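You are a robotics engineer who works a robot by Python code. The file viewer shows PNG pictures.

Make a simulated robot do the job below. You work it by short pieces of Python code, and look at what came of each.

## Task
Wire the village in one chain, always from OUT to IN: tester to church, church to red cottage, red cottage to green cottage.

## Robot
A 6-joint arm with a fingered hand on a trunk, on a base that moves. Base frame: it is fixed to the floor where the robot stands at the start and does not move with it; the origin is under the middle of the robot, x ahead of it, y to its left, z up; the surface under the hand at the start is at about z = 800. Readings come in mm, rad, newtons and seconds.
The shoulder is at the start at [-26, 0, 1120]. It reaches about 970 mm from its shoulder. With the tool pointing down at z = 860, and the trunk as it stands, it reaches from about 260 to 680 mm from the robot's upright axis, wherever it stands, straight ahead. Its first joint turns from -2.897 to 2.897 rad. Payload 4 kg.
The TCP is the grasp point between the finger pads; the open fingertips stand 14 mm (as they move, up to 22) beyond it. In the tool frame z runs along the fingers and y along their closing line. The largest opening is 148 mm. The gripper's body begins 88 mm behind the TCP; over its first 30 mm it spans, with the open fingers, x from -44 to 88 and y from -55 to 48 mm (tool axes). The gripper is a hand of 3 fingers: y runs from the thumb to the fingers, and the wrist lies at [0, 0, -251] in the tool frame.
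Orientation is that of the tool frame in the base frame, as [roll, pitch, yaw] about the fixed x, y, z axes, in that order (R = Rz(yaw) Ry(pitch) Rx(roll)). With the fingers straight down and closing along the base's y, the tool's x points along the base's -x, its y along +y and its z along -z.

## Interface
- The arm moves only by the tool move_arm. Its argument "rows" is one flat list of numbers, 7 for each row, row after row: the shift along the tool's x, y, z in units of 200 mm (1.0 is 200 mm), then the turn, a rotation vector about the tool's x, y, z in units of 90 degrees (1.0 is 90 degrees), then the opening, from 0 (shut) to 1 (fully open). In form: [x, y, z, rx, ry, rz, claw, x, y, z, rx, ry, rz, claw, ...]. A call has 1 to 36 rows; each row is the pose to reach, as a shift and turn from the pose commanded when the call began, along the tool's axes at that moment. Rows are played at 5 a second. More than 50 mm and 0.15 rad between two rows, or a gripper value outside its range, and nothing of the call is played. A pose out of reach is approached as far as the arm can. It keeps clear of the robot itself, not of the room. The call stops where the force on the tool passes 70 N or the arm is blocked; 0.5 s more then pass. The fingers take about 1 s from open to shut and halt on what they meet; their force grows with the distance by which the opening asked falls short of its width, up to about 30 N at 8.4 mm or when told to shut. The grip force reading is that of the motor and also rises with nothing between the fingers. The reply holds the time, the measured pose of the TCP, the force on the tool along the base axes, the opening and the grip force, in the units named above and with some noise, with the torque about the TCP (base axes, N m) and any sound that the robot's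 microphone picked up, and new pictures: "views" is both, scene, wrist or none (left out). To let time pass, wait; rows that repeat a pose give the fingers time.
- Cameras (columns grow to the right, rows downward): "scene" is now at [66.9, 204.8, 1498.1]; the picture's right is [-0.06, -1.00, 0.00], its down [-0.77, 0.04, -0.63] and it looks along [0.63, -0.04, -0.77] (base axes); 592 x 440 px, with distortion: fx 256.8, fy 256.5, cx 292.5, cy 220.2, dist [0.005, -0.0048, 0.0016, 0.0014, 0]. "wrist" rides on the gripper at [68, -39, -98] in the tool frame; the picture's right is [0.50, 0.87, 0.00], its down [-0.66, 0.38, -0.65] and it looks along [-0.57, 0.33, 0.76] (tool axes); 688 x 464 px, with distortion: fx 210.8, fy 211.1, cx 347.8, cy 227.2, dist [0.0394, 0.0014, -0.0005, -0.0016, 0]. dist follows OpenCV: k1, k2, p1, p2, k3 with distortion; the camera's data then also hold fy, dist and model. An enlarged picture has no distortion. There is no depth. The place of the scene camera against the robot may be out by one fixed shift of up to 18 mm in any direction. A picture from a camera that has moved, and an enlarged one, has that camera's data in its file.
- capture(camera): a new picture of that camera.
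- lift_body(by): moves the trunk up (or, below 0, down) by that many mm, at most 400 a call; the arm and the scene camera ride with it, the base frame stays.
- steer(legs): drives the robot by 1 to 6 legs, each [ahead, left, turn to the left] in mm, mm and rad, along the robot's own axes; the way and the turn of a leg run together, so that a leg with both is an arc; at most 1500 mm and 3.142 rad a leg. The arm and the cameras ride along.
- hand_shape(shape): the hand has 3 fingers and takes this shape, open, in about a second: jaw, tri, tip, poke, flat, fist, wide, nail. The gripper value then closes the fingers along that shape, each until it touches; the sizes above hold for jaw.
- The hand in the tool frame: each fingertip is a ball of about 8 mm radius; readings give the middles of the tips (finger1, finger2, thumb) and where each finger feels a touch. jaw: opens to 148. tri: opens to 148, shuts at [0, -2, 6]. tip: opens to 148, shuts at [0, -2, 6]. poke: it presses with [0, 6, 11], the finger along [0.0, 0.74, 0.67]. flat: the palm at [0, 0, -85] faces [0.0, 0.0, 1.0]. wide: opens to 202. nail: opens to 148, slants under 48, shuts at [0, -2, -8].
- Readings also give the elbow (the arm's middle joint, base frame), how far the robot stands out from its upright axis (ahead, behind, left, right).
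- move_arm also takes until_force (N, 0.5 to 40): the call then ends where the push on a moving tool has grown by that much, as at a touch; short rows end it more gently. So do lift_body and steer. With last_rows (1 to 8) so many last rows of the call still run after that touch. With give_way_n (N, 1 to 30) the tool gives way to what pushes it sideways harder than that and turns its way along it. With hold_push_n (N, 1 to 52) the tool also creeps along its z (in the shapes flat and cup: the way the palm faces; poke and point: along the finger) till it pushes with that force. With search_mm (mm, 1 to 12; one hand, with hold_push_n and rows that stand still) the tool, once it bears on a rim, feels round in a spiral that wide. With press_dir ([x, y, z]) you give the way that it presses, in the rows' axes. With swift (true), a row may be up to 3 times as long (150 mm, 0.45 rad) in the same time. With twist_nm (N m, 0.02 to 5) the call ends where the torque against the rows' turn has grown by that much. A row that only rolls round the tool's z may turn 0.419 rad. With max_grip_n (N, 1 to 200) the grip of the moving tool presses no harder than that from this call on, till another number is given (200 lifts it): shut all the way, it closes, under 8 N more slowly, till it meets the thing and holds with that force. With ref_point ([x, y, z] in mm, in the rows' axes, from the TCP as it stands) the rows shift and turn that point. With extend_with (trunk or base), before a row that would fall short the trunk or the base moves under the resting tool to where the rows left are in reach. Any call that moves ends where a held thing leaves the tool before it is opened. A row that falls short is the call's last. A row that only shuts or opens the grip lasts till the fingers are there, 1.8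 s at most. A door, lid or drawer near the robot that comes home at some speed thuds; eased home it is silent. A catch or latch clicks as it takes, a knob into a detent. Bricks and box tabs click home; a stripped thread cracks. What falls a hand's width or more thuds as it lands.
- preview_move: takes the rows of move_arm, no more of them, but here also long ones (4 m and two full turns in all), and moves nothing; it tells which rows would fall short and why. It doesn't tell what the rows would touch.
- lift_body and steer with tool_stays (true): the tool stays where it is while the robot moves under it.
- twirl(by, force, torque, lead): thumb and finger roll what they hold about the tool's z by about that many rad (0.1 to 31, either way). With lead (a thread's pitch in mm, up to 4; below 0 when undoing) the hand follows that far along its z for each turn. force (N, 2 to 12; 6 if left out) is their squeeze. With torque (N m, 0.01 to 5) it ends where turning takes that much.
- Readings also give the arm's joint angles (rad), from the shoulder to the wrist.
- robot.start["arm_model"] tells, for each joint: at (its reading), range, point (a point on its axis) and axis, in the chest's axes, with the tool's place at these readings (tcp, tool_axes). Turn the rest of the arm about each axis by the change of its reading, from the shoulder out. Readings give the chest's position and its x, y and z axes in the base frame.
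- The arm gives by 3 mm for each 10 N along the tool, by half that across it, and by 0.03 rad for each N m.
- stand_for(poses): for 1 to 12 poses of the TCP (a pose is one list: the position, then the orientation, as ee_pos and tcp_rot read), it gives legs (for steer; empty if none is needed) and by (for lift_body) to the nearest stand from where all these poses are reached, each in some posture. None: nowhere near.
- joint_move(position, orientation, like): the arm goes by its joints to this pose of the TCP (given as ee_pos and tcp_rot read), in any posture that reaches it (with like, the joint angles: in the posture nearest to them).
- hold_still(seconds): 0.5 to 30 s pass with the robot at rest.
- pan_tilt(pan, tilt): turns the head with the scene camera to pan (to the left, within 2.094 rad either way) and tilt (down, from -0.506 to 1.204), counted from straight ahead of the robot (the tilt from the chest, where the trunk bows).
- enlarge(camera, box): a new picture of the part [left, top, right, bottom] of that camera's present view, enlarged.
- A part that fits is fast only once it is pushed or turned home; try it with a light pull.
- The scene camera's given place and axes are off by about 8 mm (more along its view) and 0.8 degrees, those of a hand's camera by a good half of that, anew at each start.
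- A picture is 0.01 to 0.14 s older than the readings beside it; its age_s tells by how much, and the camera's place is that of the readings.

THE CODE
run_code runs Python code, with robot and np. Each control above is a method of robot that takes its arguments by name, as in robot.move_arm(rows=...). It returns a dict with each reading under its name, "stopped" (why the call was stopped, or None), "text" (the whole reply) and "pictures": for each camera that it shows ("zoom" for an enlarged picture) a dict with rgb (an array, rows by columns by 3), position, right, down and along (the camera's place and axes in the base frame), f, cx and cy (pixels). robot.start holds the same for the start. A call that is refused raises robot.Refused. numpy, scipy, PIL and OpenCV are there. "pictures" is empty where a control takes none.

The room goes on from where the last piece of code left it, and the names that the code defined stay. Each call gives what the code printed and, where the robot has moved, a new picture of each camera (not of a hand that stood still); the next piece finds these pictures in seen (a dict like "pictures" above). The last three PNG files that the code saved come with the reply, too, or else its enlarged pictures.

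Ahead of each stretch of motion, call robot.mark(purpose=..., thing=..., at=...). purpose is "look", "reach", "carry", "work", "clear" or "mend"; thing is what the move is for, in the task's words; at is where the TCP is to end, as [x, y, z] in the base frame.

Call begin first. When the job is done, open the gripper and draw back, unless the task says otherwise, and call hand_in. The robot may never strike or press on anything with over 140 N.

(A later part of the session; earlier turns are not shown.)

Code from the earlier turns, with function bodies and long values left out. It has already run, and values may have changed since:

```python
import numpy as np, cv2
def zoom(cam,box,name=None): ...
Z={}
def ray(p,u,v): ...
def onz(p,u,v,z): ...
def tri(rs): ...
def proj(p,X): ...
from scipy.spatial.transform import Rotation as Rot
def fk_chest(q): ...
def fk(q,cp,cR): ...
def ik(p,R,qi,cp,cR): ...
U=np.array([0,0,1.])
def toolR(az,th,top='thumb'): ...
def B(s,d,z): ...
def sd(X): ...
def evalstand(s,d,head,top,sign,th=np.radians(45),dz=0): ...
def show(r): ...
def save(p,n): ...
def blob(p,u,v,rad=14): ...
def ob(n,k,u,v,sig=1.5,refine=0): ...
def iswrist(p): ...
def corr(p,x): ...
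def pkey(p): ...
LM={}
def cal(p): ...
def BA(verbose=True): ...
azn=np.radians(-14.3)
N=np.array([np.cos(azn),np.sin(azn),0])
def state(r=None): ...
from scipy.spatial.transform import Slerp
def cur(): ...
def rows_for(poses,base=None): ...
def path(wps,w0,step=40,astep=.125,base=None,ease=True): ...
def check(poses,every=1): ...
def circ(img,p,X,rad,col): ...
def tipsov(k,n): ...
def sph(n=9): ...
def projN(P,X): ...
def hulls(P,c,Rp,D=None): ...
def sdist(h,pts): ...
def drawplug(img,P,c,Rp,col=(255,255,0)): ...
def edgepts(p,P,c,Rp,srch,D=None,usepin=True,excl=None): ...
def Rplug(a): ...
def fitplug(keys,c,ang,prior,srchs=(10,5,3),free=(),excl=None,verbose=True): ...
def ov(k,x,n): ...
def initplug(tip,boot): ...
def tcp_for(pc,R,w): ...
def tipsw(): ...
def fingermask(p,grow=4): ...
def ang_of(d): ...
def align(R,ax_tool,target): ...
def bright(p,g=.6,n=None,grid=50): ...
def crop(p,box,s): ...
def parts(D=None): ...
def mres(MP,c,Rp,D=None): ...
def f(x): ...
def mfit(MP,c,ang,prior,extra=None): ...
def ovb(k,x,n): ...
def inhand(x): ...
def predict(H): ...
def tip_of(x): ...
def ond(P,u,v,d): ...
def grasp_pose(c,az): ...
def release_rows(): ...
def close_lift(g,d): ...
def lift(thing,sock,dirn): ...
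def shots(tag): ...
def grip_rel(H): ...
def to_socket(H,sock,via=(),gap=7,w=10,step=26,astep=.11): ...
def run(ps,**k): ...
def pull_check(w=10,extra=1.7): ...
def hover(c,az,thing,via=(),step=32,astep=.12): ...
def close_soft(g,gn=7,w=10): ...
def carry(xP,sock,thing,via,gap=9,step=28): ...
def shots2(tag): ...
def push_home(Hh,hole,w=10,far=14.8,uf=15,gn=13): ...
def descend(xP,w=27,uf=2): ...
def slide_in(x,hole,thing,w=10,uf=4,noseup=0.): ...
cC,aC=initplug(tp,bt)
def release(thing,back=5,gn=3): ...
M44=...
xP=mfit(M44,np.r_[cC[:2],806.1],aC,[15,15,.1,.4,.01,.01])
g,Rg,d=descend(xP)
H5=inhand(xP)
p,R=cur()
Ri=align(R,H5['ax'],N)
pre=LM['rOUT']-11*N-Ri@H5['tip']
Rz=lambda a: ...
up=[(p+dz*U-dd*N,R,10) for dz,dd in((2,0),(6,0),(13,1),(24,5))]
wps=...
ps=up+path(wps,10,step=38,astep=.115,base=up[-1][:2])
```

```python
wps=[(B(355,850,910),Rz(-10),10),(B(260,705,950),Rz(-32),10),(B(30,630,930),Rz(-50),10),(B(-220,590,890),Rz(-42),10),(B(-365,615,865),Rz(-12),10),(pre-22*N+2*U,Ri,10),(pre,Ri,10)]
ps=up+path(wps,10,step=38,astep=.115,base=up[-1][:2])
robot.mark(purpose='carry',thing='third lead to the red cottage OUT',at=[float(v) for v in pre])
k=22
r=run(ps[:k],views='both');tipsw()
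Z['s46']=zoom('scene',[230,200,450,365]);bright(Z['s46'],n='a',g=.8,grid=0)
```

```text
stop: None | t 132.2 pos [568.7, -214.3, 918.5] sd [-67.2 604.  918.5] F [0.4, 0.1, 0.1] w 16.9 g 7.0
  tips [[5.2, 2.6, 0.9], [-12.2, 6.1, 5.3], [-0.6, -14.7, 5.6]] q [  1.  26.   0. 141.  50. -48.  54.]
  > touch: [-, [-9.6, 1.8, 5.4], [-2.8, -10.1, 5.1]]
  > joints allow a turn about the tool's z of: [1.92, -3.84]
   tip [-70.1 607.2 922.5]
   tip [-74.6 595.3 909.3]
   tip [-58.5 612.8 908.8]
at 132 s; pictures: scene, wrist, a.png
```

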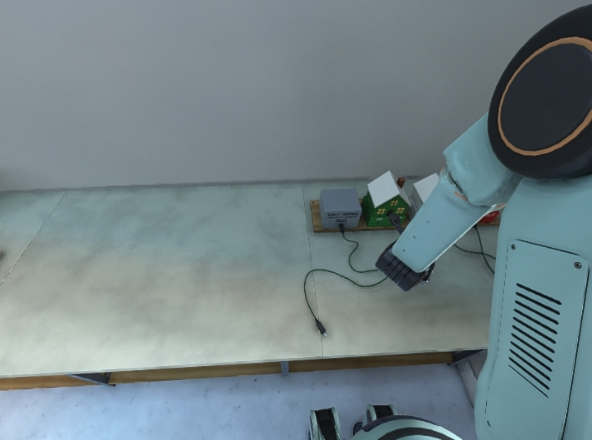

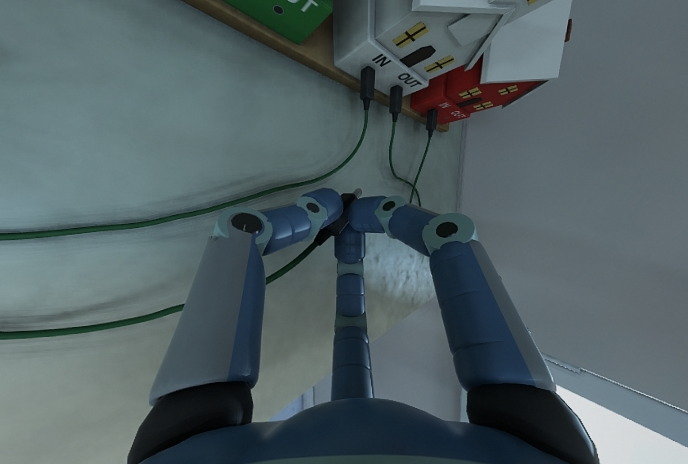

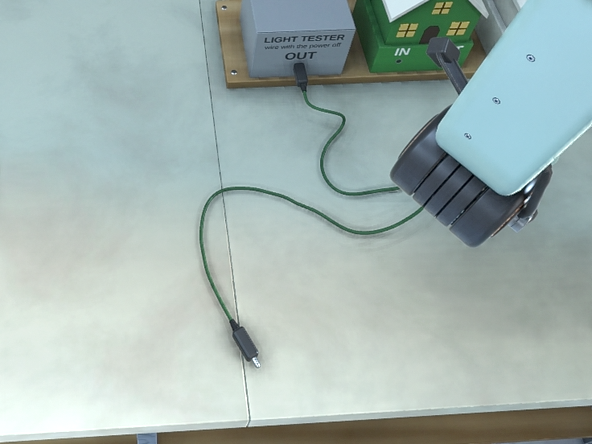

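```python
r=robot.move_arm(rows=rows_for(ps[k:]+[ps[-1]]),views='both');show(r);tipsw()
shots2('w47')
Z['s47']=zoom('scene',[300,200,530,365]);bright(Z['s47'],n='c',g=.8,grid=0)
```

```text
stop: None | t 135.2 pos [603.9, -543.8, 846.8] sd [-377.8  719.5  846.8] F [-0.7, 0.1, -0.4] w 16.5 g 6.8
  tips [[5.2, 2.6, 0.9], [-11.1, 6.5, 4.3], [-0.6, -14.7, 5.6]] q [ 51.  58.   0.  81. -82. -43. 109.]
  > touch: [-, [-7.0, -0.1, 4.5], [-2.9, -9.7, 5.1]]
  > joints allow a turn about the tool's z of: [1.047, -4.887]
   tip [-377.5  723.8  850.8]
   tip [-389.   719.   839.1]
   tip [-365.4  719.2  837.1]
at 135 s; pictures: scene, wrist, a.png, b.png, c.png
```

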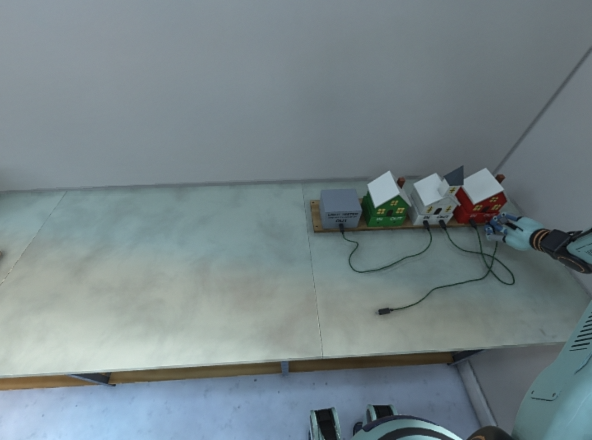

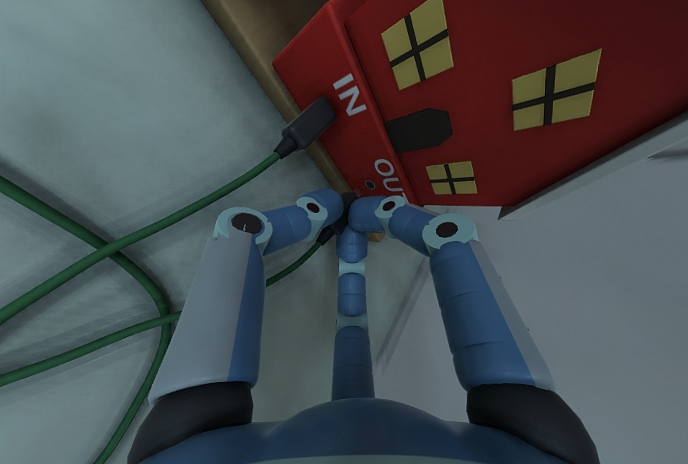

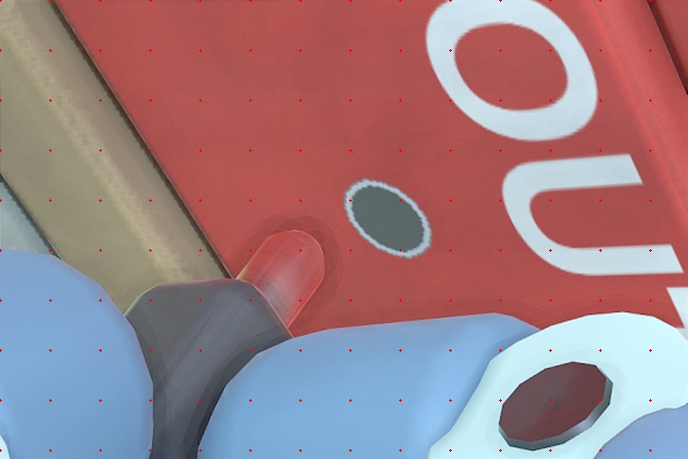

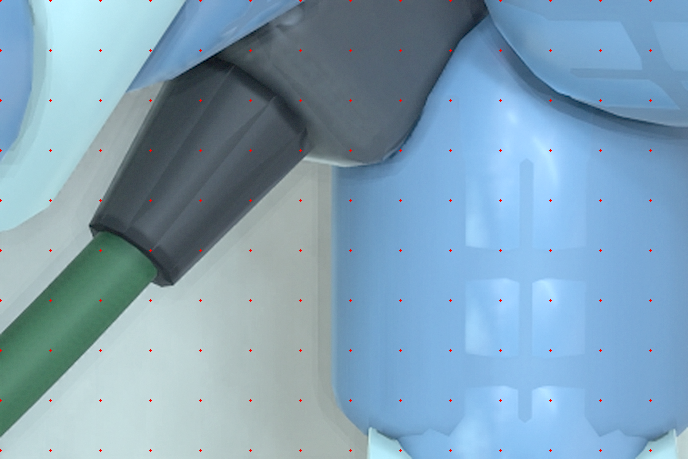

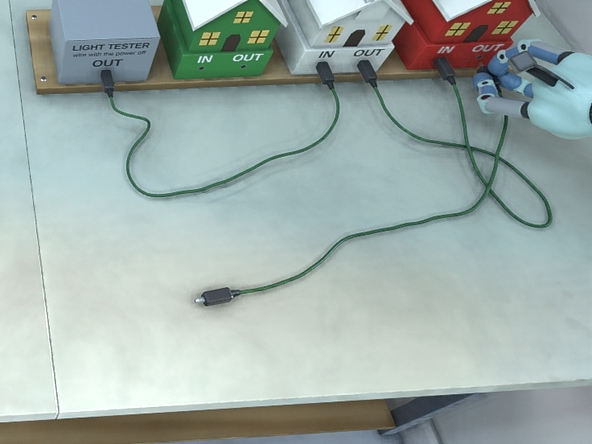

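```python
M47={'w47p':[[(125,314),(145,292),(160,284),(200,281),(240,280),(256,289),(272,311),(290,335)],[(237,278),(257,252),(275,234),(295,230),(315,240),(324,262),(322,281),(305,306),(290,327)],[]],
 'w47b':[[(308,158),(340,165),(380,163),(398,151),(415,130)],[],[(166,84),(128,156),(90,225),(170,285),(236,220),(302,156)]]}
xh=predict(H5);x47=mfit(M47,xh[:3],xh[3:],[5,5,5,.5,.5,.5]);ovb('w47p',x47,'a');ovb('w47b',x47,'b')
grip_rel(inhand(x47))
hole=onz(cal(Z['w47p']),388,218.5,836.8);print('hole',sd(hole),sd(LM['rOUT']),sd(ond(cal(Z['w47p']),388,218.5,756.5)))
```

```text
c sd [-377.3  726.6  832.8] +- [0.2 0.3 0.4] yaw vs N,pitch down,roll [ 0.7 -1.  -2.9] +- [0.4 0.5 1.7] tip sd [-377.1  750.5  833.2] rms 0.64
tip in plug frame [-2.5 -1.  18.1]
tip in plug frame [ -7.6 -11.8   5.9]
tip in plug frame [-7.2 11.8  5.1]
hole [-379.4  756.4  836.8] [-379.5  755.6  836.7] [-379.4  756.5  836.7]
at 135 s; pictures: a.png, b.png
```

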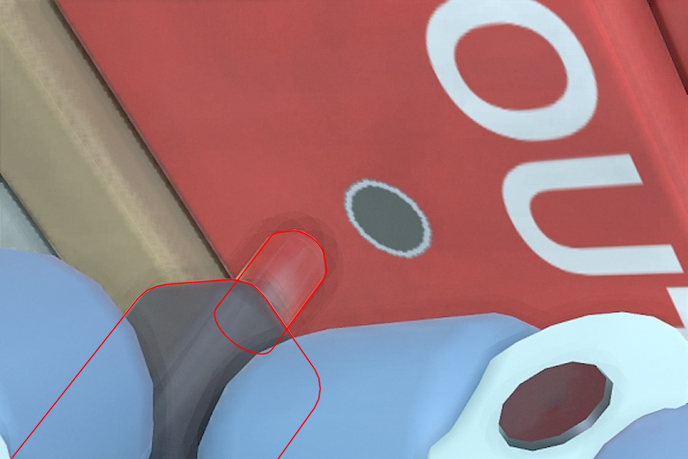

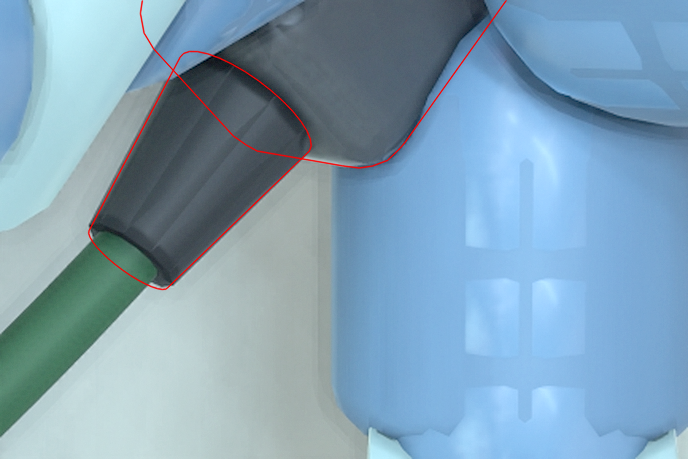

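```python
H5=slide_in(x47,hole,'third lead into the red cottage OUT',uf=4)
Z['w48p']=zoom('wrist',[332,174,384,213]);bright(Z['w48p'],n='a')
p,R=cur();dep=sd(p+R@H5['tip']-hole)
if dep[1]>1.8:
    r=push_home(H5,hole,gn=14);Z['w49p']=zoom('wrist',[332,174,384,213]);bright(Z['w49p'],n='b')
```

```text
offset [-2.3 -0.   3.6] gap 5.9
stop: stopped in row 10: the force on the tool changed by as much as was asked; the commanded pose now lies on the row's line, as far along as the tool got | t 137.7 pos [612.5, -548.3, 853.2] sd [-380.   729.   853.2] F [-2.0, 0.7, -0.2] w 16.9 g 6.8
  tips [[5.2, 2.6, 0.9], [-10.7, 6.0, 4.2], [-0.6, -14.7, 5.6]] q [ 50.  58.   0.  80. -84. -41. 111.]
  > touch: [-, [-7.9, 2.7, 5.1], [-2.7, -9.8, 5.4]]
  > joints allow a turn about the tool's z of: [1.047, -4.887]
  > stopped in row 10: the force on the tool changed by as much as was asked; the commanded pose now lies on the row's line, as far along as the tool got
tip vs hole [-0.3  3.3  2.3] F sd [ 0.2 -2.1 -0.2]
stop: None | t 140.6 pos [619.2, -549.5, 853.0] sd [-379.5  735.7  853. ] F [-14.3, 4.4, 1.2] w 15.9 g 13.8
  tips [[-0.8, -1.0, -1.7], [-11.5, 6.1, 3.8], [0.0, -14.6, 4.7]] q [ 49.  58.   0.  78. -85. -40. 114.]
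  > touch: [[-5.7, -0.5, 5.7], [-8.1, 0.8, 4.1], [-1.6, -10.4, 4.5]]
  > joints allow a turn about the tool's z of: [0.873, -4.887]
  > heard: snap
moved [ 0.5  6.8 -0.2] tip vs hole [ 0.2 10.   1.9] F sd [  0.7 -14.9   1.2]
at 141 s; pictures: scene, wrist, a.png, b.png
```

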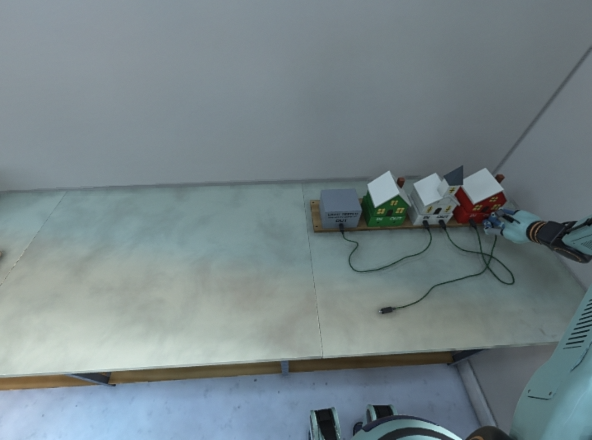

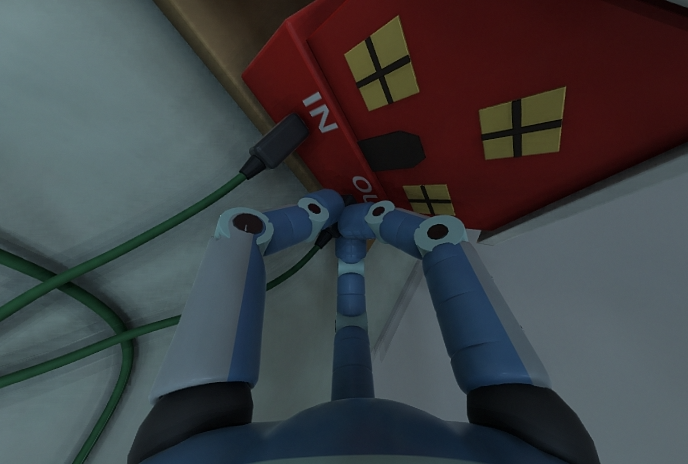

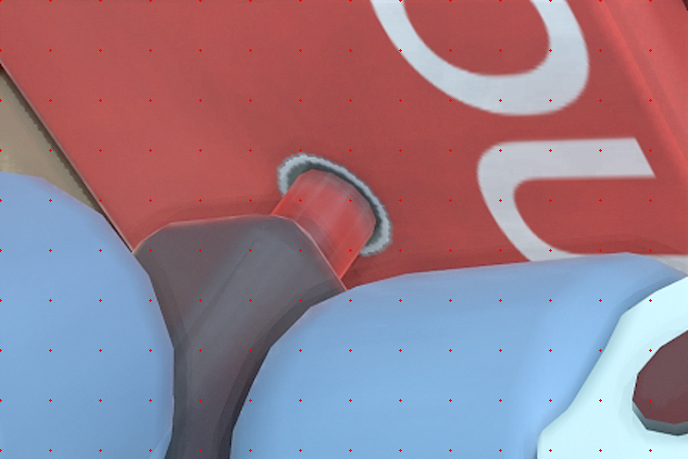

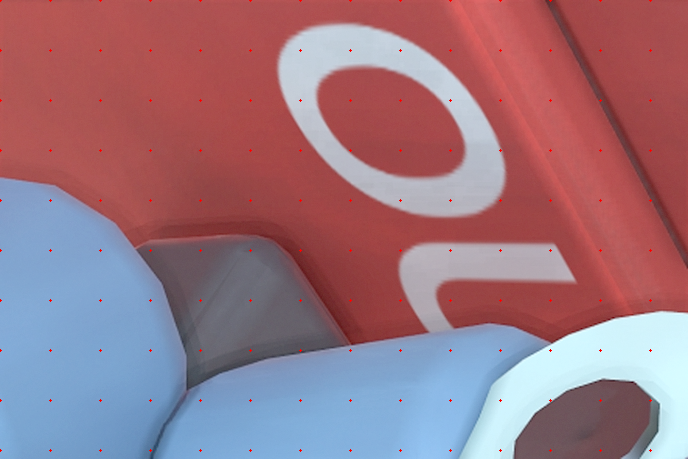

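```python
r=pull_check(extra=1.9)
Z['w50p']=zoom('wrist',[332,174,384,213]);bright(Z['w50p'],n='a')
Z['s50']=zoom('scene',[365,292,415,330]);bright(Z['s50'],n='b',g=.8)
```

```text
stop: None | t 142.1 pos [619.0, -548.9, 852.9] sd [-379.   735.4  852.9] F [2.1, -0.5, 0.7] w 15.2 g 14.0
  tips [[-0.2, 0.0, -1.6], [-11.5, 6.1, 3.8], [0.0, -14.6, 4.7]] q [ 50.  58.   0.  79. -84. -40. 112.]
  > mean force: [2.24, -0.89, 0.76]
  > touch: [[-5.1, 1.9, 6.9], [-8.1, 1.2, 3.7], [-2.3, -10.0, 5.1]]
  > joints allow a turn about the tool's z of: [1.047, -4.887]
moved [ 0.5 -0.3 -0.1] F sd [0.  2.2 0.7]
at 142 s; pictures: scene, wrist, a.png, b.png
```

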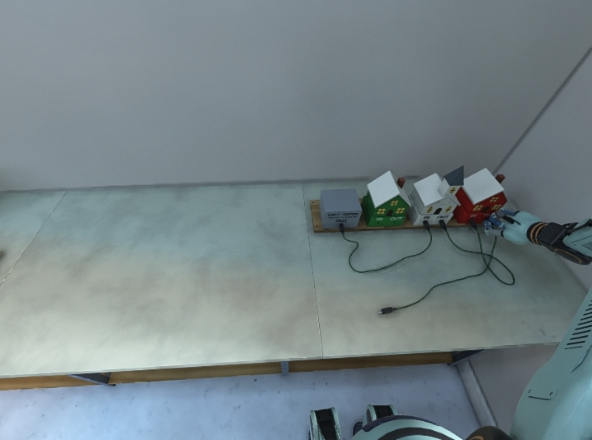

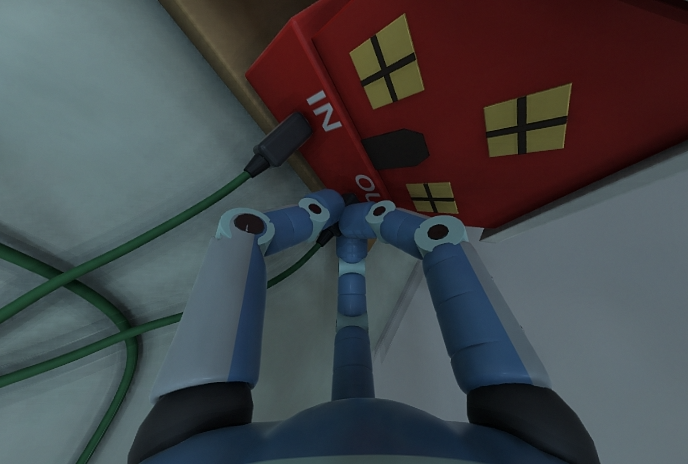

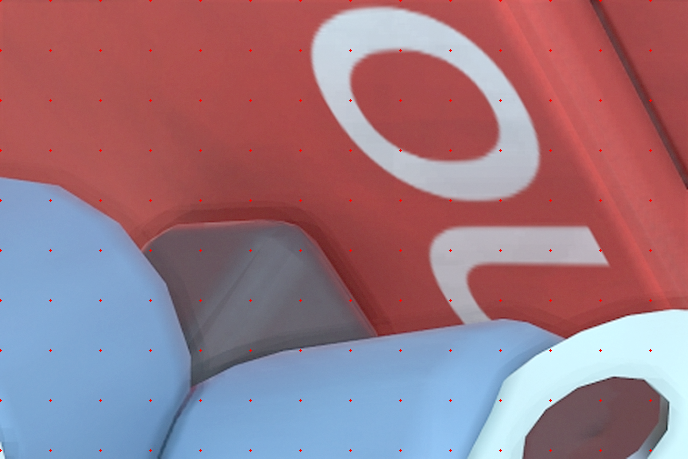

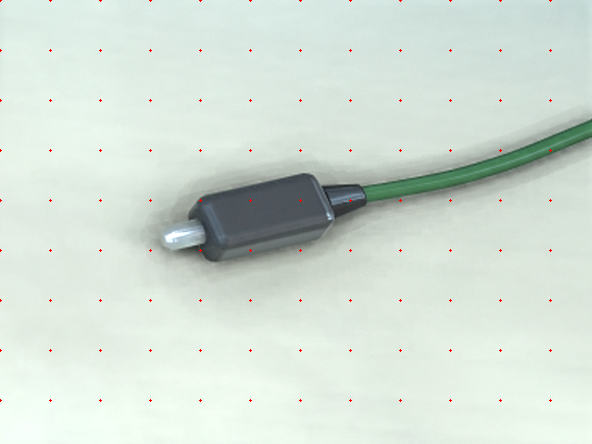

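```python
Ps=cal(Z['s50']);tp=onz(Ps,163,239,806);bt=onz(Ps,365,195,806);print(sd(tp),sd(bt))
cD,aD=initplug(tp,bt);print(sd(cD),np.degrees(aD[0]-azn))
r=release('third lead at the red cottage OUT',back=6)
Z['w51']=zoom('wrist',[240,70,430,235]);bright(Z['w51'],n='a',grid=0)
ps=hover(cD,aD[0],'third lead, plug for the green cottage IN',via=[(B(-310,655,910),.15),(B(-140,540,900),.65)],step=36)
r=run(ps+[ps[-1]],views='both')
Z['w52']=zoom('wrist',[295,160,385,235]);bright(Z['w52'],n='b',g=.55)
```

```text
[ 51.3 476.6 806. ] [  2.1 484.2 806. ]
[ 27.2 480.3 806. ] 98.77447739373676
stop: None | t 144.8 pos [594.0, -543.6, 875.9] sd [-380.   709.9  875.9] F [-0.4, -0.4, 0.1] w 26.1 g 0.1
  tips [[18.8, 9.6, 6.5], [-17.9, 11.1, 5.8], [-0.1, -22.2, 6.5]] q [ 52.  54.   0.  84. -85. -42. 111.]
  > joints allow a turn about the tool's z of: [1.047, -4.887]
0 [-367.   699.3  884.2] [ 52.  52.  87. -86. -44. 109.] 0.0 27
4 [-269.3  625.2  909.4] [  56.   44.   99. -102.  -59.   99.] 0.0 27
8 [-181.2  564.   904. ] [  55.   43.  103. -119.  -69.   88.] 0.0 27
12 [-85.7 512.2 885.8] [  48.   43.  108. -133.  -72.   76.] 0.0 27
16 [ -7.9 477.7 849.1] [  38.   45.  112. -140.  -68.   68.] 0.0 27
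stop: None | t 148.6 pos [459.1, -124.0, 852.1] sd [ -6.8 475.5 852.1] F [0.1, -0.5, 1.0] w 26.8 g 0.2
  tips [[18.8, 9.6, 6.5], [-17.9, 11.1, 5.8], [-0.1, -22.2, 6.5]] q [  39.   45.    0.  113. -140.  -68.   68.]
  > joints allow a turn about the tool's z of: [1.745, -4.189]
at 149 s; pictures: scene, wrist, a.png, b.png
```

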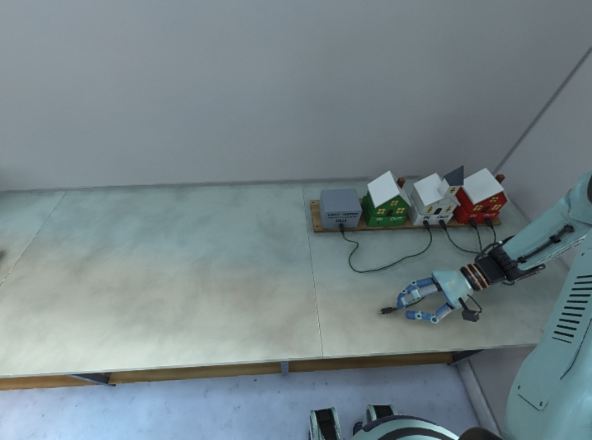

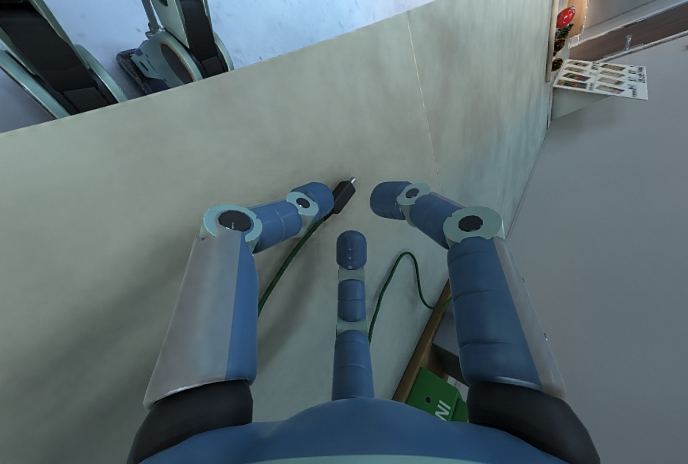

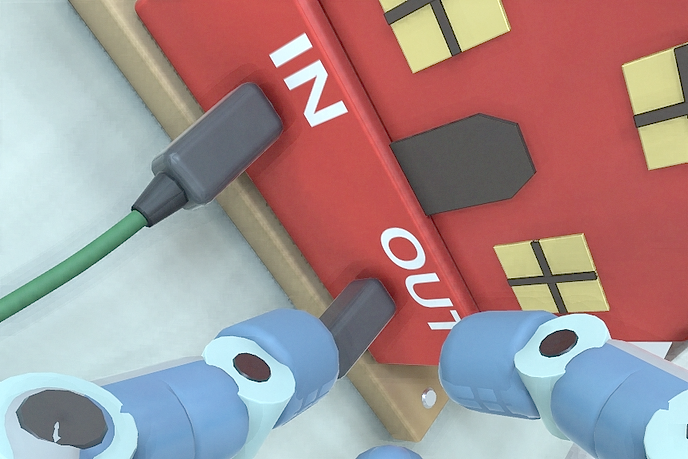

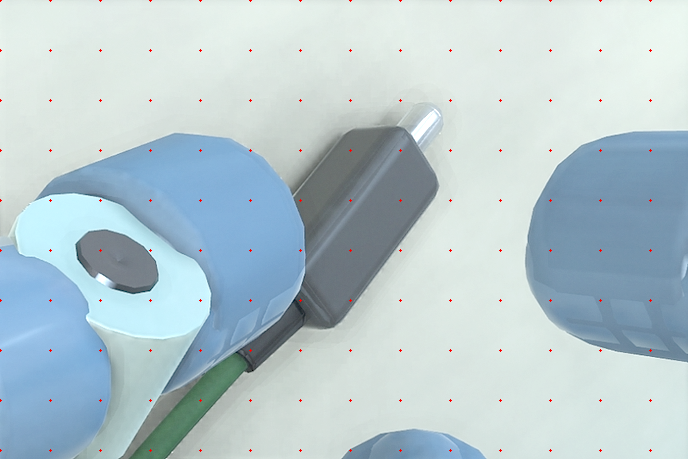

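```python
M52={'w52':[[(294,195),(320,164),(347,133),(365,128),(400,127),(420,151),(437,179),(434,197),(390,256),(338,322),(326,328),(307,325)],[(398,122),(412,106),(428,102),(441,112),(442,127),(424,151)],[(251,372),(278,348),(302,326)]]}
xP=mfit(M52,np.r_[cD[:2],806.1],aD,[15,15,.1,.4,.01,.01]);ovb('w52',xP,'a')
g,Rg,d=descend(xP)
r=close_soft(g)
Z['w53']=zoom('wrist',[305,175,385,262]);ovb('w53',xP,'b')
```

```text
c sd [ 26.5 479.6 806.1] +- [0.1 0.2 0.1] yaw vs N,pitch down,roll [99.   0.3 -0.3] +- [0.3 0.5 0.7] tip sd [ 50.1 475.9 806. ] rms 0.98
stop: None | t 149.9 pos [472.1, -100.7, 827.1] sd [ 19.  482.3 827.1] F [-0.6, -0.5, 0.4] w 26.8 g 0.1
  tips [[18.8, 9.6, 6.5], [-17.9, 11.1, 5.8], [-0.1, -22.2, 6.5]] q [  35.   48.    0.  113. -137.  -64.   67.]
  > joints allow a turn about the tool's z of: [1.745, -4.189]
stop: stopped in row 6: the force on the tool changed by as much as was asked; the commanded pose now lies on the row's line, as far along as the tool got | t 151.6 pos [470.5, -98.7, 822.3] sd [ 20.6 480.3 822.3] F [-1.0, -0.8, -0.9] w 26.9 g 0.0
  tips [[18.8, 9.6, 6.5], [-17.9, 11.1, 5.8], [0.4, -20.7, 5.7]] q [  35.   48.    0.  113. -136.  -63.   66.]
  > touch: [-, -, [-4.1, -23.2, 14.4]]
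  > joints allow a turn about the tool's z of: [1.745, -4.014]
  > stopped in row 6: the force on the tool changed by as much as was asked; the commanded pose now lies on the row's line, as far along as the tool got
   tip [ 38.3 476.2 834.8]
   tip [ 22.  498.9 811. ]
   tip [ 15.9 462.7 810.9]
target [ 20.4 480.6 818.1]
stop: None | t 153.8 pos [471.6, -100.8, 818.2] sd [ 18.8 481.9 818.2] F [-0.2, -0.2, 1.6] w 16.5 g 6.7
  tips [[4.7, 3.0, 1.2], [-9.9, 8.3, 4.2], [-0.9, -15.0, 5.3]] q [  35.   49.    0.  113. -136.  -63.   66.]
  > mean force: [-0.04, -0.69, 1.6]
  > touch: [-, [-8.5, 3.1, 3.1], [-1.3, -8.9, 4.7]]
  > joints allow a turn about the tool's z of: [1.745, -4.014]
   tip [ 23.2 481.4 821.8]
   tip [ 21.3 493.8 812.2]
   tip [ 15.8 469.7 808.4]
tip in plug frame [-3.7 -1.3 15.7]
tip in plug frame [ -7.4 -13.2   6. ]
tip in plug frame [-9.  11.5  2.3]
at 154 s; pictures: scene, wrist, a.png, b.png
```

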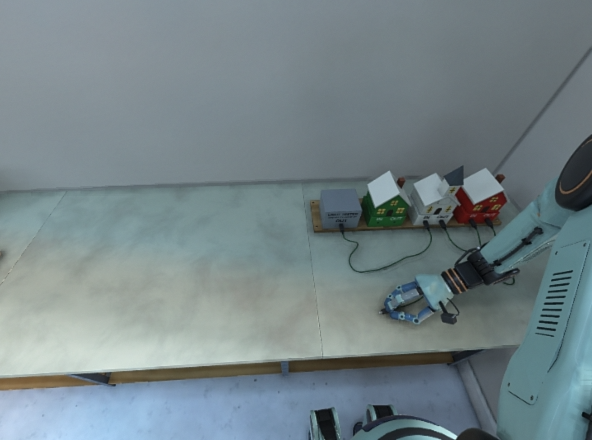

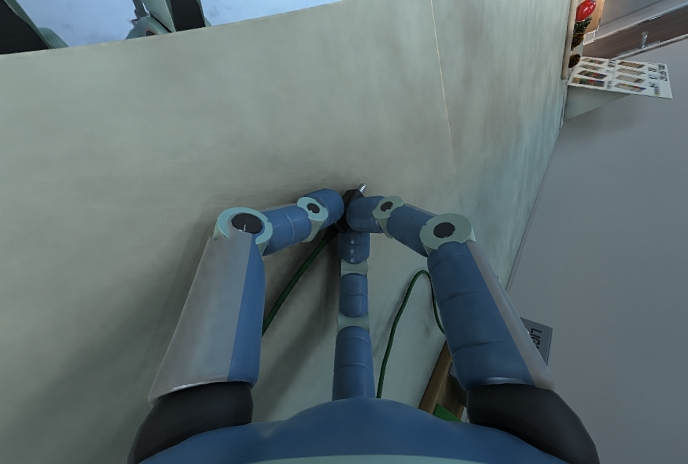

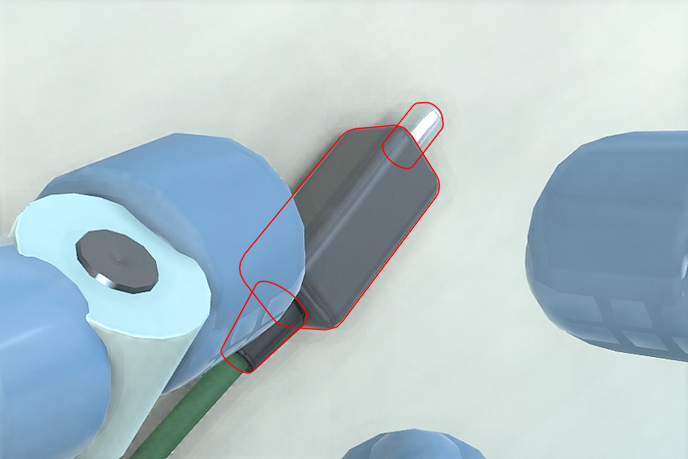

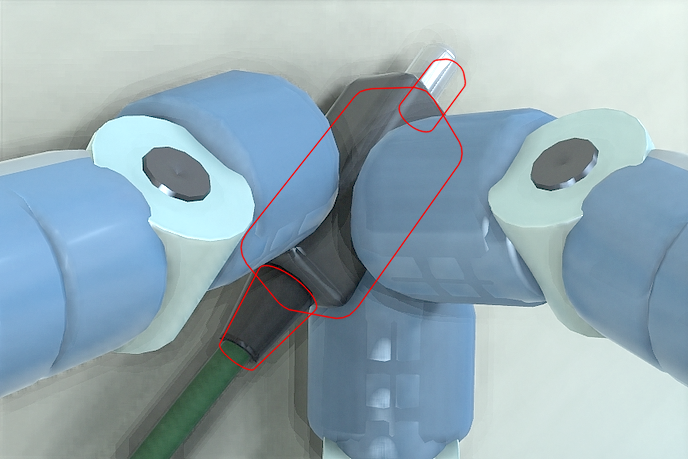

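```python
H6,ps=carry(xP,'gIN','third lead to the green cottage IN',[(B(8,540,862),.3),(B(-10,630,866),.8)],gap=10)
r=run(ps,views='both');tipsw()
shots2('w54')
```

```text
0 [ 18.8 481.9 820.2] [  35.   48.  113. -136.  -64.   66.] 0.0 10
4 [ 15.4 500.6 844.2] [  37.   45.  116. -130.  -64.   69.] 0.0 10
8 [  6.3 548.4 862.7] [  39.   40.  123. -109.  -59.   70.] 0.0 10
12 [ -2.7 589.7 865.4] [ 36.  38. 132. -79. -56.  66.] 0.0 10
16 [-12.  643.6 864.1] [ 25.  37. 136. -42. -54.  63.] 0.0 10
20 [-16.6 712.8 848.8] [ 15.  40. 127. -18. -48.  64.] 0.0 10
21 rows
stop: None | t 158.4 pos [685.6, -193.5, 848.5] sd [-18.2 712.2 848.5] F [0.1, 0.0, 0.0] w 14.3 g 7.6
  tips [[5.6, 2.0, 2.2], [-12.1, 7.0, 5.5], [-0.9, -15.0, 5.3]] q [ 15.  40.   0. 127. -17. -47.  64.]
  > touch: [-, [-8.9, 2.7, 4.7], [-2.8, -9.9, 4.7]]
  > joints allow a turn about the tool's z of: [1.745, -4.014]
   tip [-17.1 717.5 851.7]
   tip [-30.3 712.1 839.6]
   tip [ -5.6 711.2 838.7]
at 158 s; pictures: scene, wrist, a.png, b.png
```

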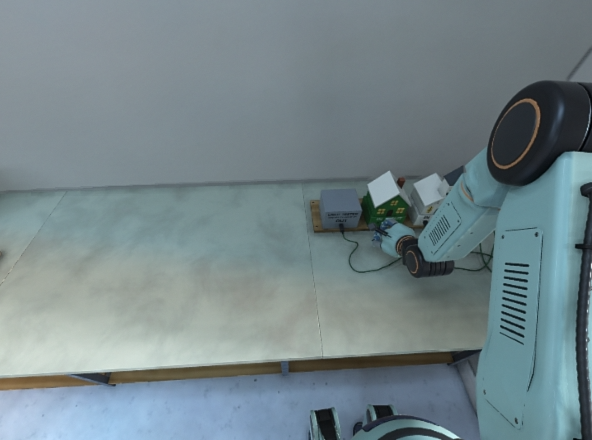

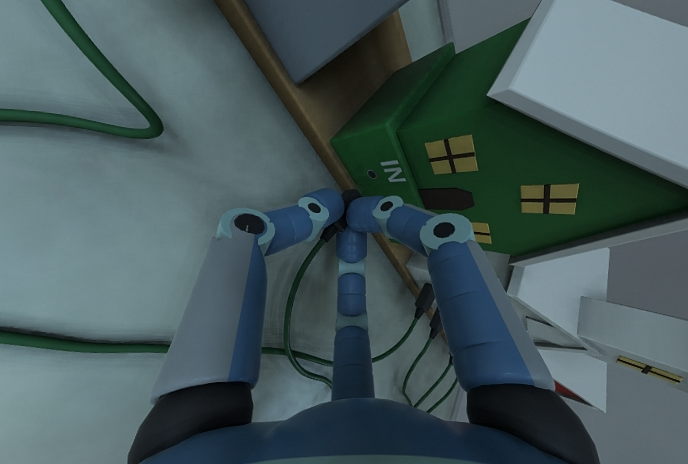

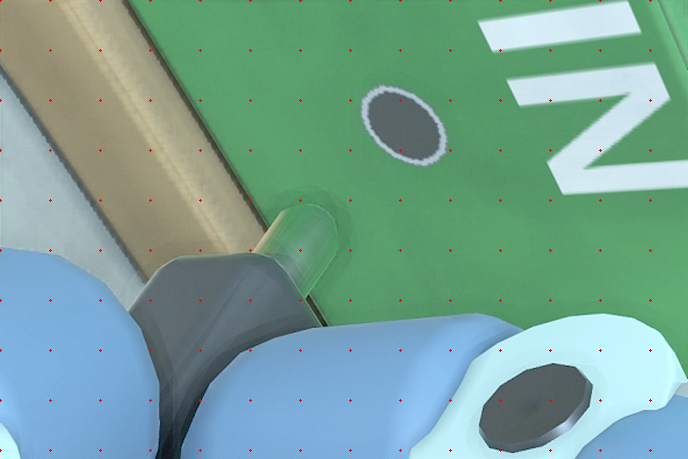

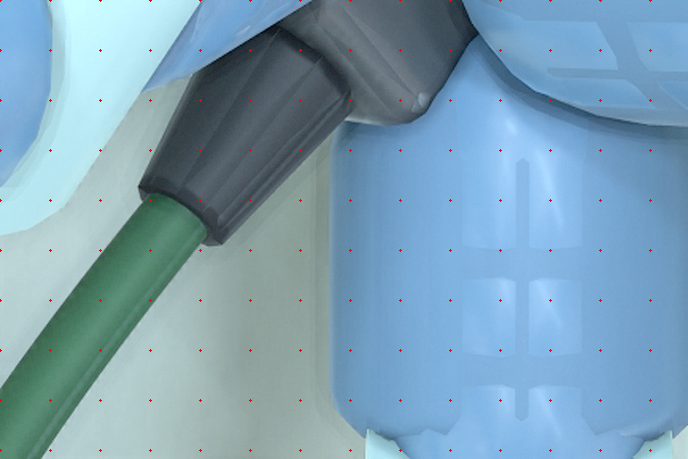

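```python
M54={'w54p':[[(131,308),(150,280),(175,258),(215,255),(255,253),(275,260),(298,289),(322,324)],[(255,249),(270,226),(285,208),(305,204),(327,211),(336,230),(335,250),(320,274),(306,295)],[]],
 'w54b':[[(348,120),(380,125),(408,123),(428,109),(450,75)],[],[(194,76),(165,133),(139,188),(218,245),(280,184),(342,122)]]}
xh=predict(H6);x54=mfit(M54,xh[:3],xh[3:],[5,5,5,.5,.5,.5]);ovb('w54p',x54,'a');ovb('w54b',x54,'b')
grip_rel(inhand(x54))
hole=onz(cal(Z['w54p']),403.5,125.5,836.8);print('hole',sd(hole),sd(LM['gIN']),sd(ond(cal(Z['w54p']),403.5,125.5,755.3)))
```

```text
c sd [-18.8 721.6 832. ] +- [0.2 0.4 0.5] yaw vs N,pitch down,roll [ 1.6  0.7 -2.4] +- [0.4 0.6 1.9] tip sd [-18.1 745.5 831.7] rms 1.32
tip in plug frame [-4.3  1.  19.7]
tip in plug frame [ -9.9 -11.5   7. ]
tip in plug frame [-10.   13.2   7.1]
hole [-15.8 753.6 836.8] [-15.6 754.7 836.8] [-17.  755.3 835.1]
at 158 s; pictures: a.png, b.png
```

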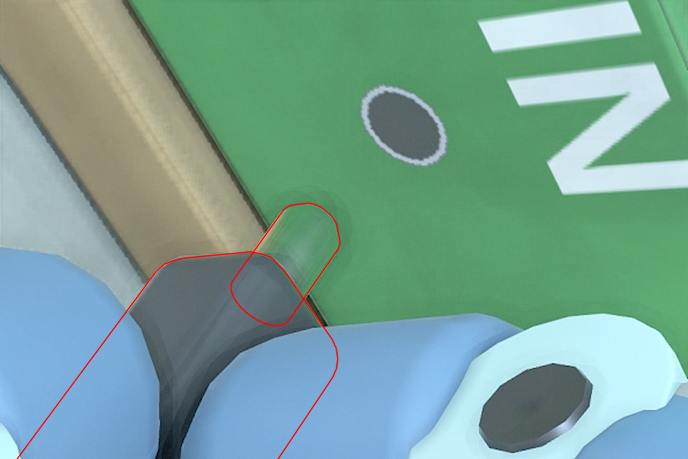

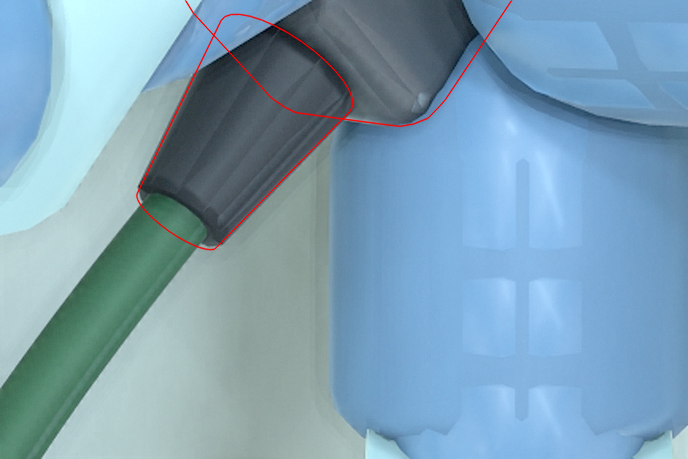

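```python
hole=B(-16.7,754.6,835.5)
H6=slide_in(x54,hole,'third lead into the green cottage IN',uf=4)
Z['w55p']=zoom('wrist',[332,174,384,213]);bright(Z['w55p'],n='a')
p,R=cur();dep=sd(p+R@H6['tip']-hole)
if dep[1]>2.2:
    r=push_home(H6,hole,gn=14);Z['w56p']=zoom('wrist',[332,174,384,213]);bright(Z['w56p'],n='b')
```

```text
offset [1.4 0.  3.8] gap 9.1
stop: stopped in row 11: the force on the tool changed by as much as was asked; the commanded pose now lies on the row's line, as far along as the tool got | t 161.0 pos [699.4, -193.0, 853.1] sd [-14.3 725.4 853.1] F [-0.9, 0.0, 0.2] w 15.9 g 6.5
  tips [[5.6, 2.0, 2.2], [-11.8, 6.0, 3.5], [-0.9, -15.0, 5.3]] q [ 14.  40.   0. 126. -14. -47.  64.]
  > touch: [-, [-8.9, 1.5, 3.9], [-2.9, -10.5, 5.3]]
  > joints allow a turn about the tool's z of: [1.745, -4.014]
  > stopped in row 11: the force on the tool changed by as much as was asked; the commanded pose now lies on the row's line, as far along as the tool got
tip vs hole [1.6 4.3 1.2] F sd [-0.2 -0.9  0.2]
stop: None | t 163.8 pos [706.8, -196.1, 853.0] sd [-15.4 733.3 853. ] F [-12.4, 2.2, 2.2] w 15.1 g 14.1
  tips [[-0.2, -0.5, -1.2], [-10.7, 5.9, 4.4], [-0.2, -13.4, 5.0]] q [ 13.  40.   0. 124. -14. -45.  65.]
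  > touch: [[-4.1, -0.4, 6.0], [-9.5, 1.6, 4.2], [-1.9, -9.4, 4.7]]
  > joints allow a turn about the tool's z of: [1.745, -4.014]
  > heard: snap
moved [-1.2  7.9 -0.1] tip vs hole [ 0.4 12.2  1. ] F sd [ -0.9 -12.6   2.2]
at 164 s; pictures: scene, wrist, a.png, b.png
```

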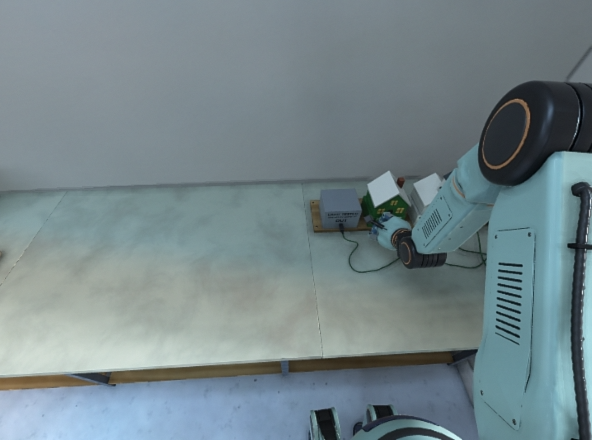

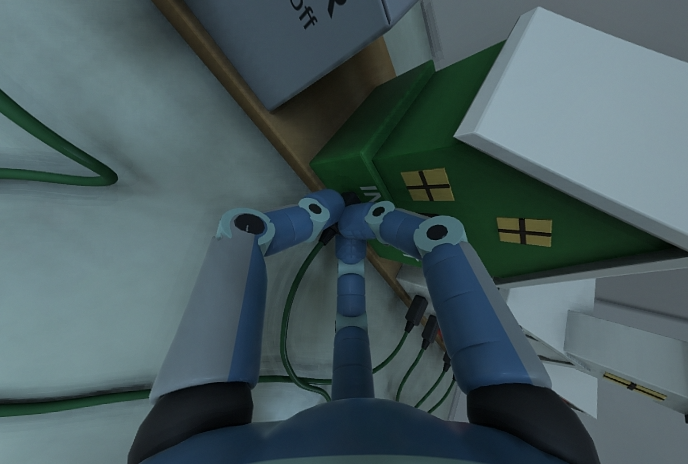

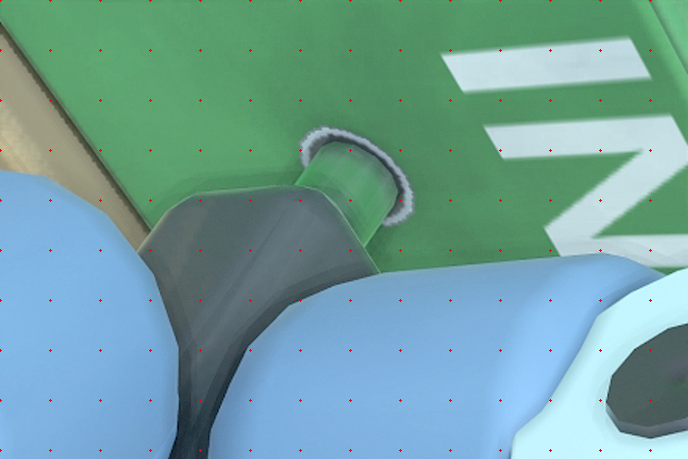

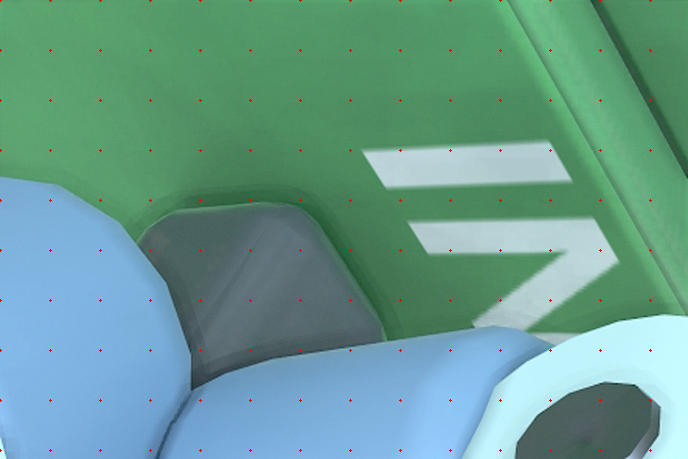

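```python
r=pull_check(extra=1.9)
Z['w57p']=zoom('wrist',[332,174,384,213]);bright(Z['w57p'],n='a')
```

```text
stop: None | t 165.4 pos [705.4, -195.7, 852.6] sd [-15.4 731.9 852.6] F [1.1, 0.3, 0.7] w 14.5 g 14.2
  tips [[-0.2, 0.3, -1.3], [-10.7, 6.7, 3.8], [-0.2, -13.4, 5.0]] q [ 14.  40.   0. 125. -14. -46.  64.]
  > mean force: [-0.32, 0.48, -0.58]
  > touch: [[-4.2, 0.9, 7.2], [-8.7, 1.7, 3.3], [-1.4, -8.5, 5.1]]
  > joints allow a turn about the tool's z of: [1.745, -4.014]
moved [ 0.  -1.5 -0.4] F sd [0.6 1.  0.7]
at 165 s; pictures: scene, wrist, a.png
```

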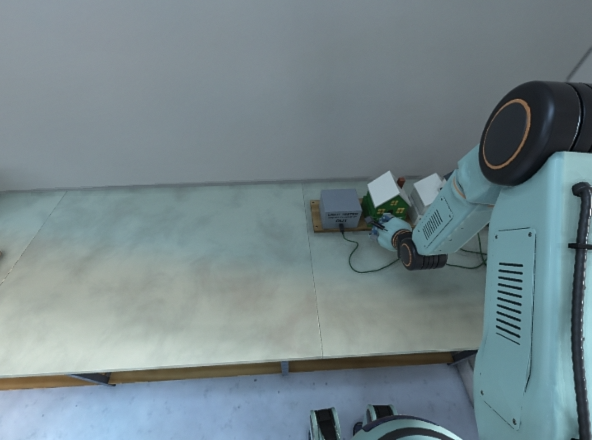

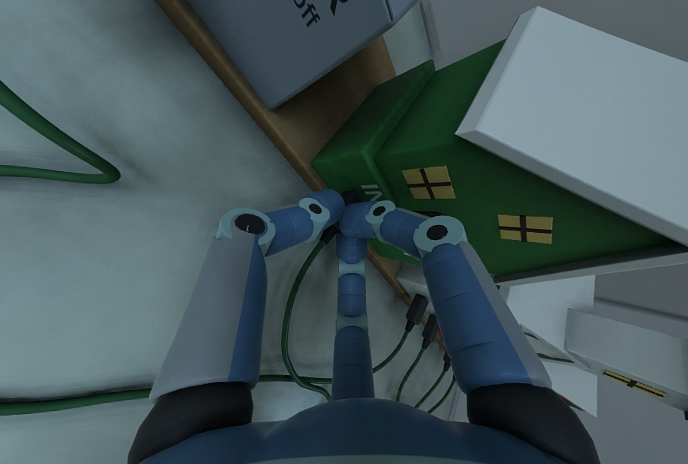

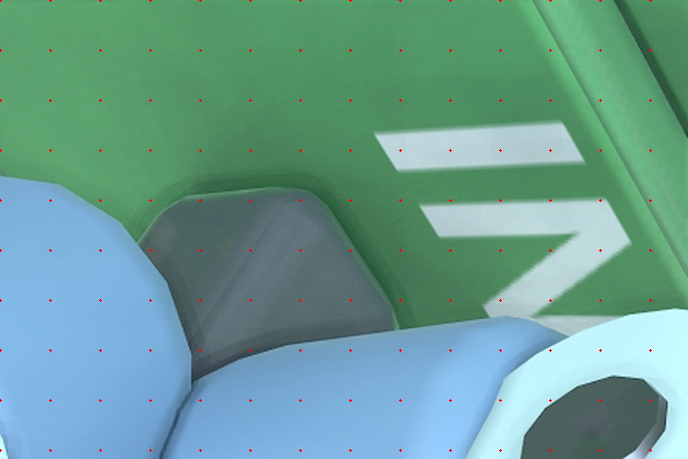

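```python
p,R=cur()
r=robot.move_arm(rows=rows_for([(p-d*N,R,10) for d in [.9,1.7,1.7,1.7,1.7]]));show(r);print('moved',sd(np.array(r['ee_pos'])-p),'F sd',sd(np.array(r['force'])))
Z['w58p']=zoom('wrist',[332,174,384,213]);bright(Z['w58p'],n='a')
```

```text
stop: None | t 166.5 pos [704.9, -195.4, 852.2] sd [-15.2 731.3 852.2] F [3.8, -1.6, -0.3] w 14.9 g 14.5
  tips [[-0.1, 0.5, -1.2], [-10.7, 6.7, 3.8], [-0.2, -13.4, 5.0]] q [ 14.  40.   0. 125. -14. -46.  64.]
  > mean force: [3.66, -1.36, -0.45]
  > touch: [[-4.8, 1.4, 7.2], [-7.7, 2.8, 3.7], [-2.4, -8.4, 5.3]]
  > joints allow a turn about the tool's z of: [1.745, -4.014]
moved [ 0.2 -0.6 -0.4] F sd [-0.6  4.1 -0.3]
at 167 s; pictures: scene, wrist, a.png
```

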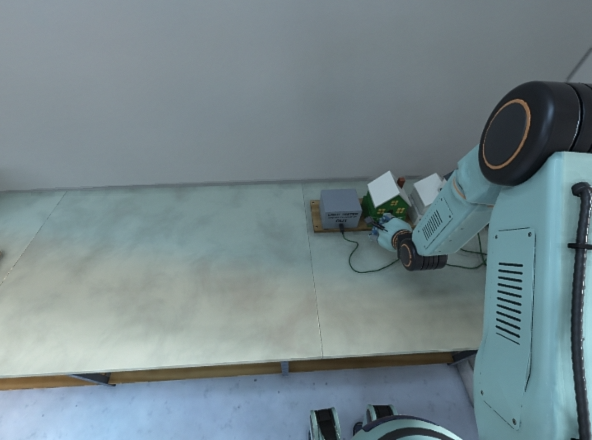

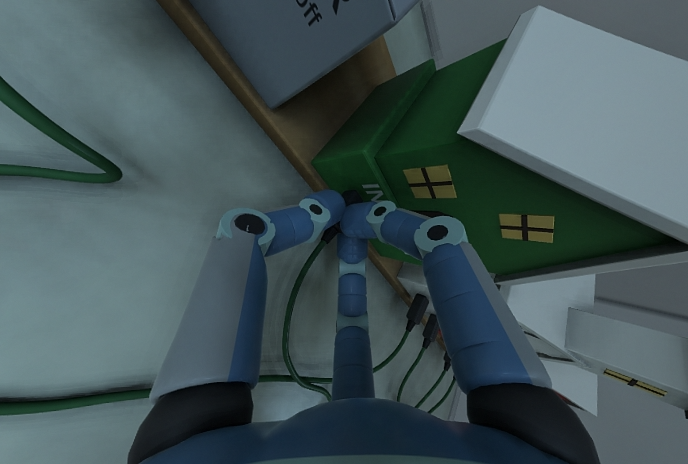

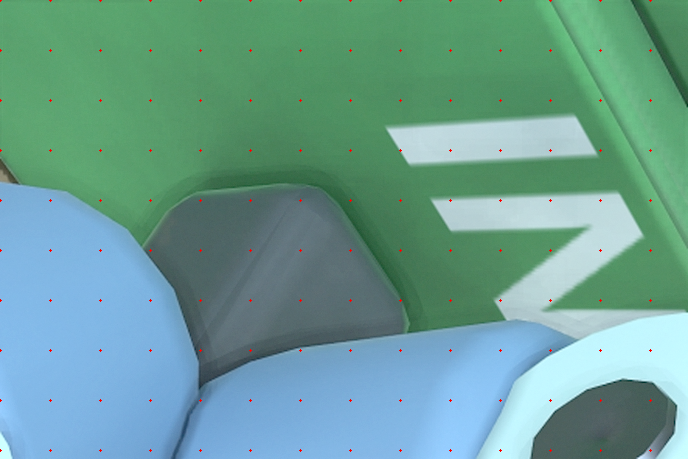

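```python
r=release('third lead at the green cottage IN',back=3)
Z['w59']=zoom('wrist',[240,70,430,235])
p,R=cur();fin=B(-200,500,1000);Rf=toolR(azn+np.radians(30),np.radians(45),'f1')
robot.mark(purpose='clear',thing='the wired village',at=[float(v) for v in fin])
sl=Slerp([0,1],Rot.from_matrix([R,Rf]))
ps=path([(B(-40,665,935),sl(.3).as_matrix(),45),(fin,Rf,148)],27,step=36);check(ps,3)
r=run(ps+[ps[-1]],max_grip_n=200,views='both')
Z['f1']=zoom('scene',[305,165,535,320]);bright(Z['f1'],n='a',g=.8,grid=0)
Z['f2']=zoom('scene',[322,200,412,250]);bright(Z['f2'],n='b',g=.8,grid=0)
Z['f3']=zoom('scene',[412,200,505,250]);bright(Z['f3'],n='c',g=.8,grid=0)
```

```text
stop: None | t 168.9 pos [683.8, -189.1, 879.1] sd [-14.3 709.3 879.1] F [0.2, -0.2, 0.0] w 24.7 g 0.0
  tips [[18.1, 10.7, 6.2], [-17.9, 11.4, 5.5], [0.1, -21.0, 6.0]] q [ 14.  35.   0. 130. -15. -46.  65.]
  > joints allow a turn about the tool's z of: [1.745, -4.014]
0 [-18.9 700.1 893.2] [ 16.  32. 131. -20. -45.  66.] 0.0 31
3 [-58.1 639.7 951.6] [ 31.  21. 136. -56. -41.  81.] 0.0 62
6 [-118.   573.6  985.7] [ 49.  17. 133. -91. -48.  95.] 0.0 105
9 [-189.5  508.8  999.8] [  63.   21.  123. -114.  -60.   99.] 0.0 143
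10 [-200.  500. 1000.] [  65.   21.  121. -116.  -61.   99.] 0.0 148
stop: None | t 171.7 pos [435.0, -319.4, 997.2] sd [-202.1  500.4  997.2] F [-0.1, -0.2, 0.1] w 147.0 g 0.1
  tips [[71.3, 41.3, 5.5], [-70.8, 40.7, 6.1], [0.5, -81.9, 6.0]] q [  65.   22.    0.  121. -116.  -61.   98.]
  > joints allow a turn about the tool's z of: [1.222, -4.712]
at 172 s; pictures: scene, wrist, a.png, b.png, c.png
```

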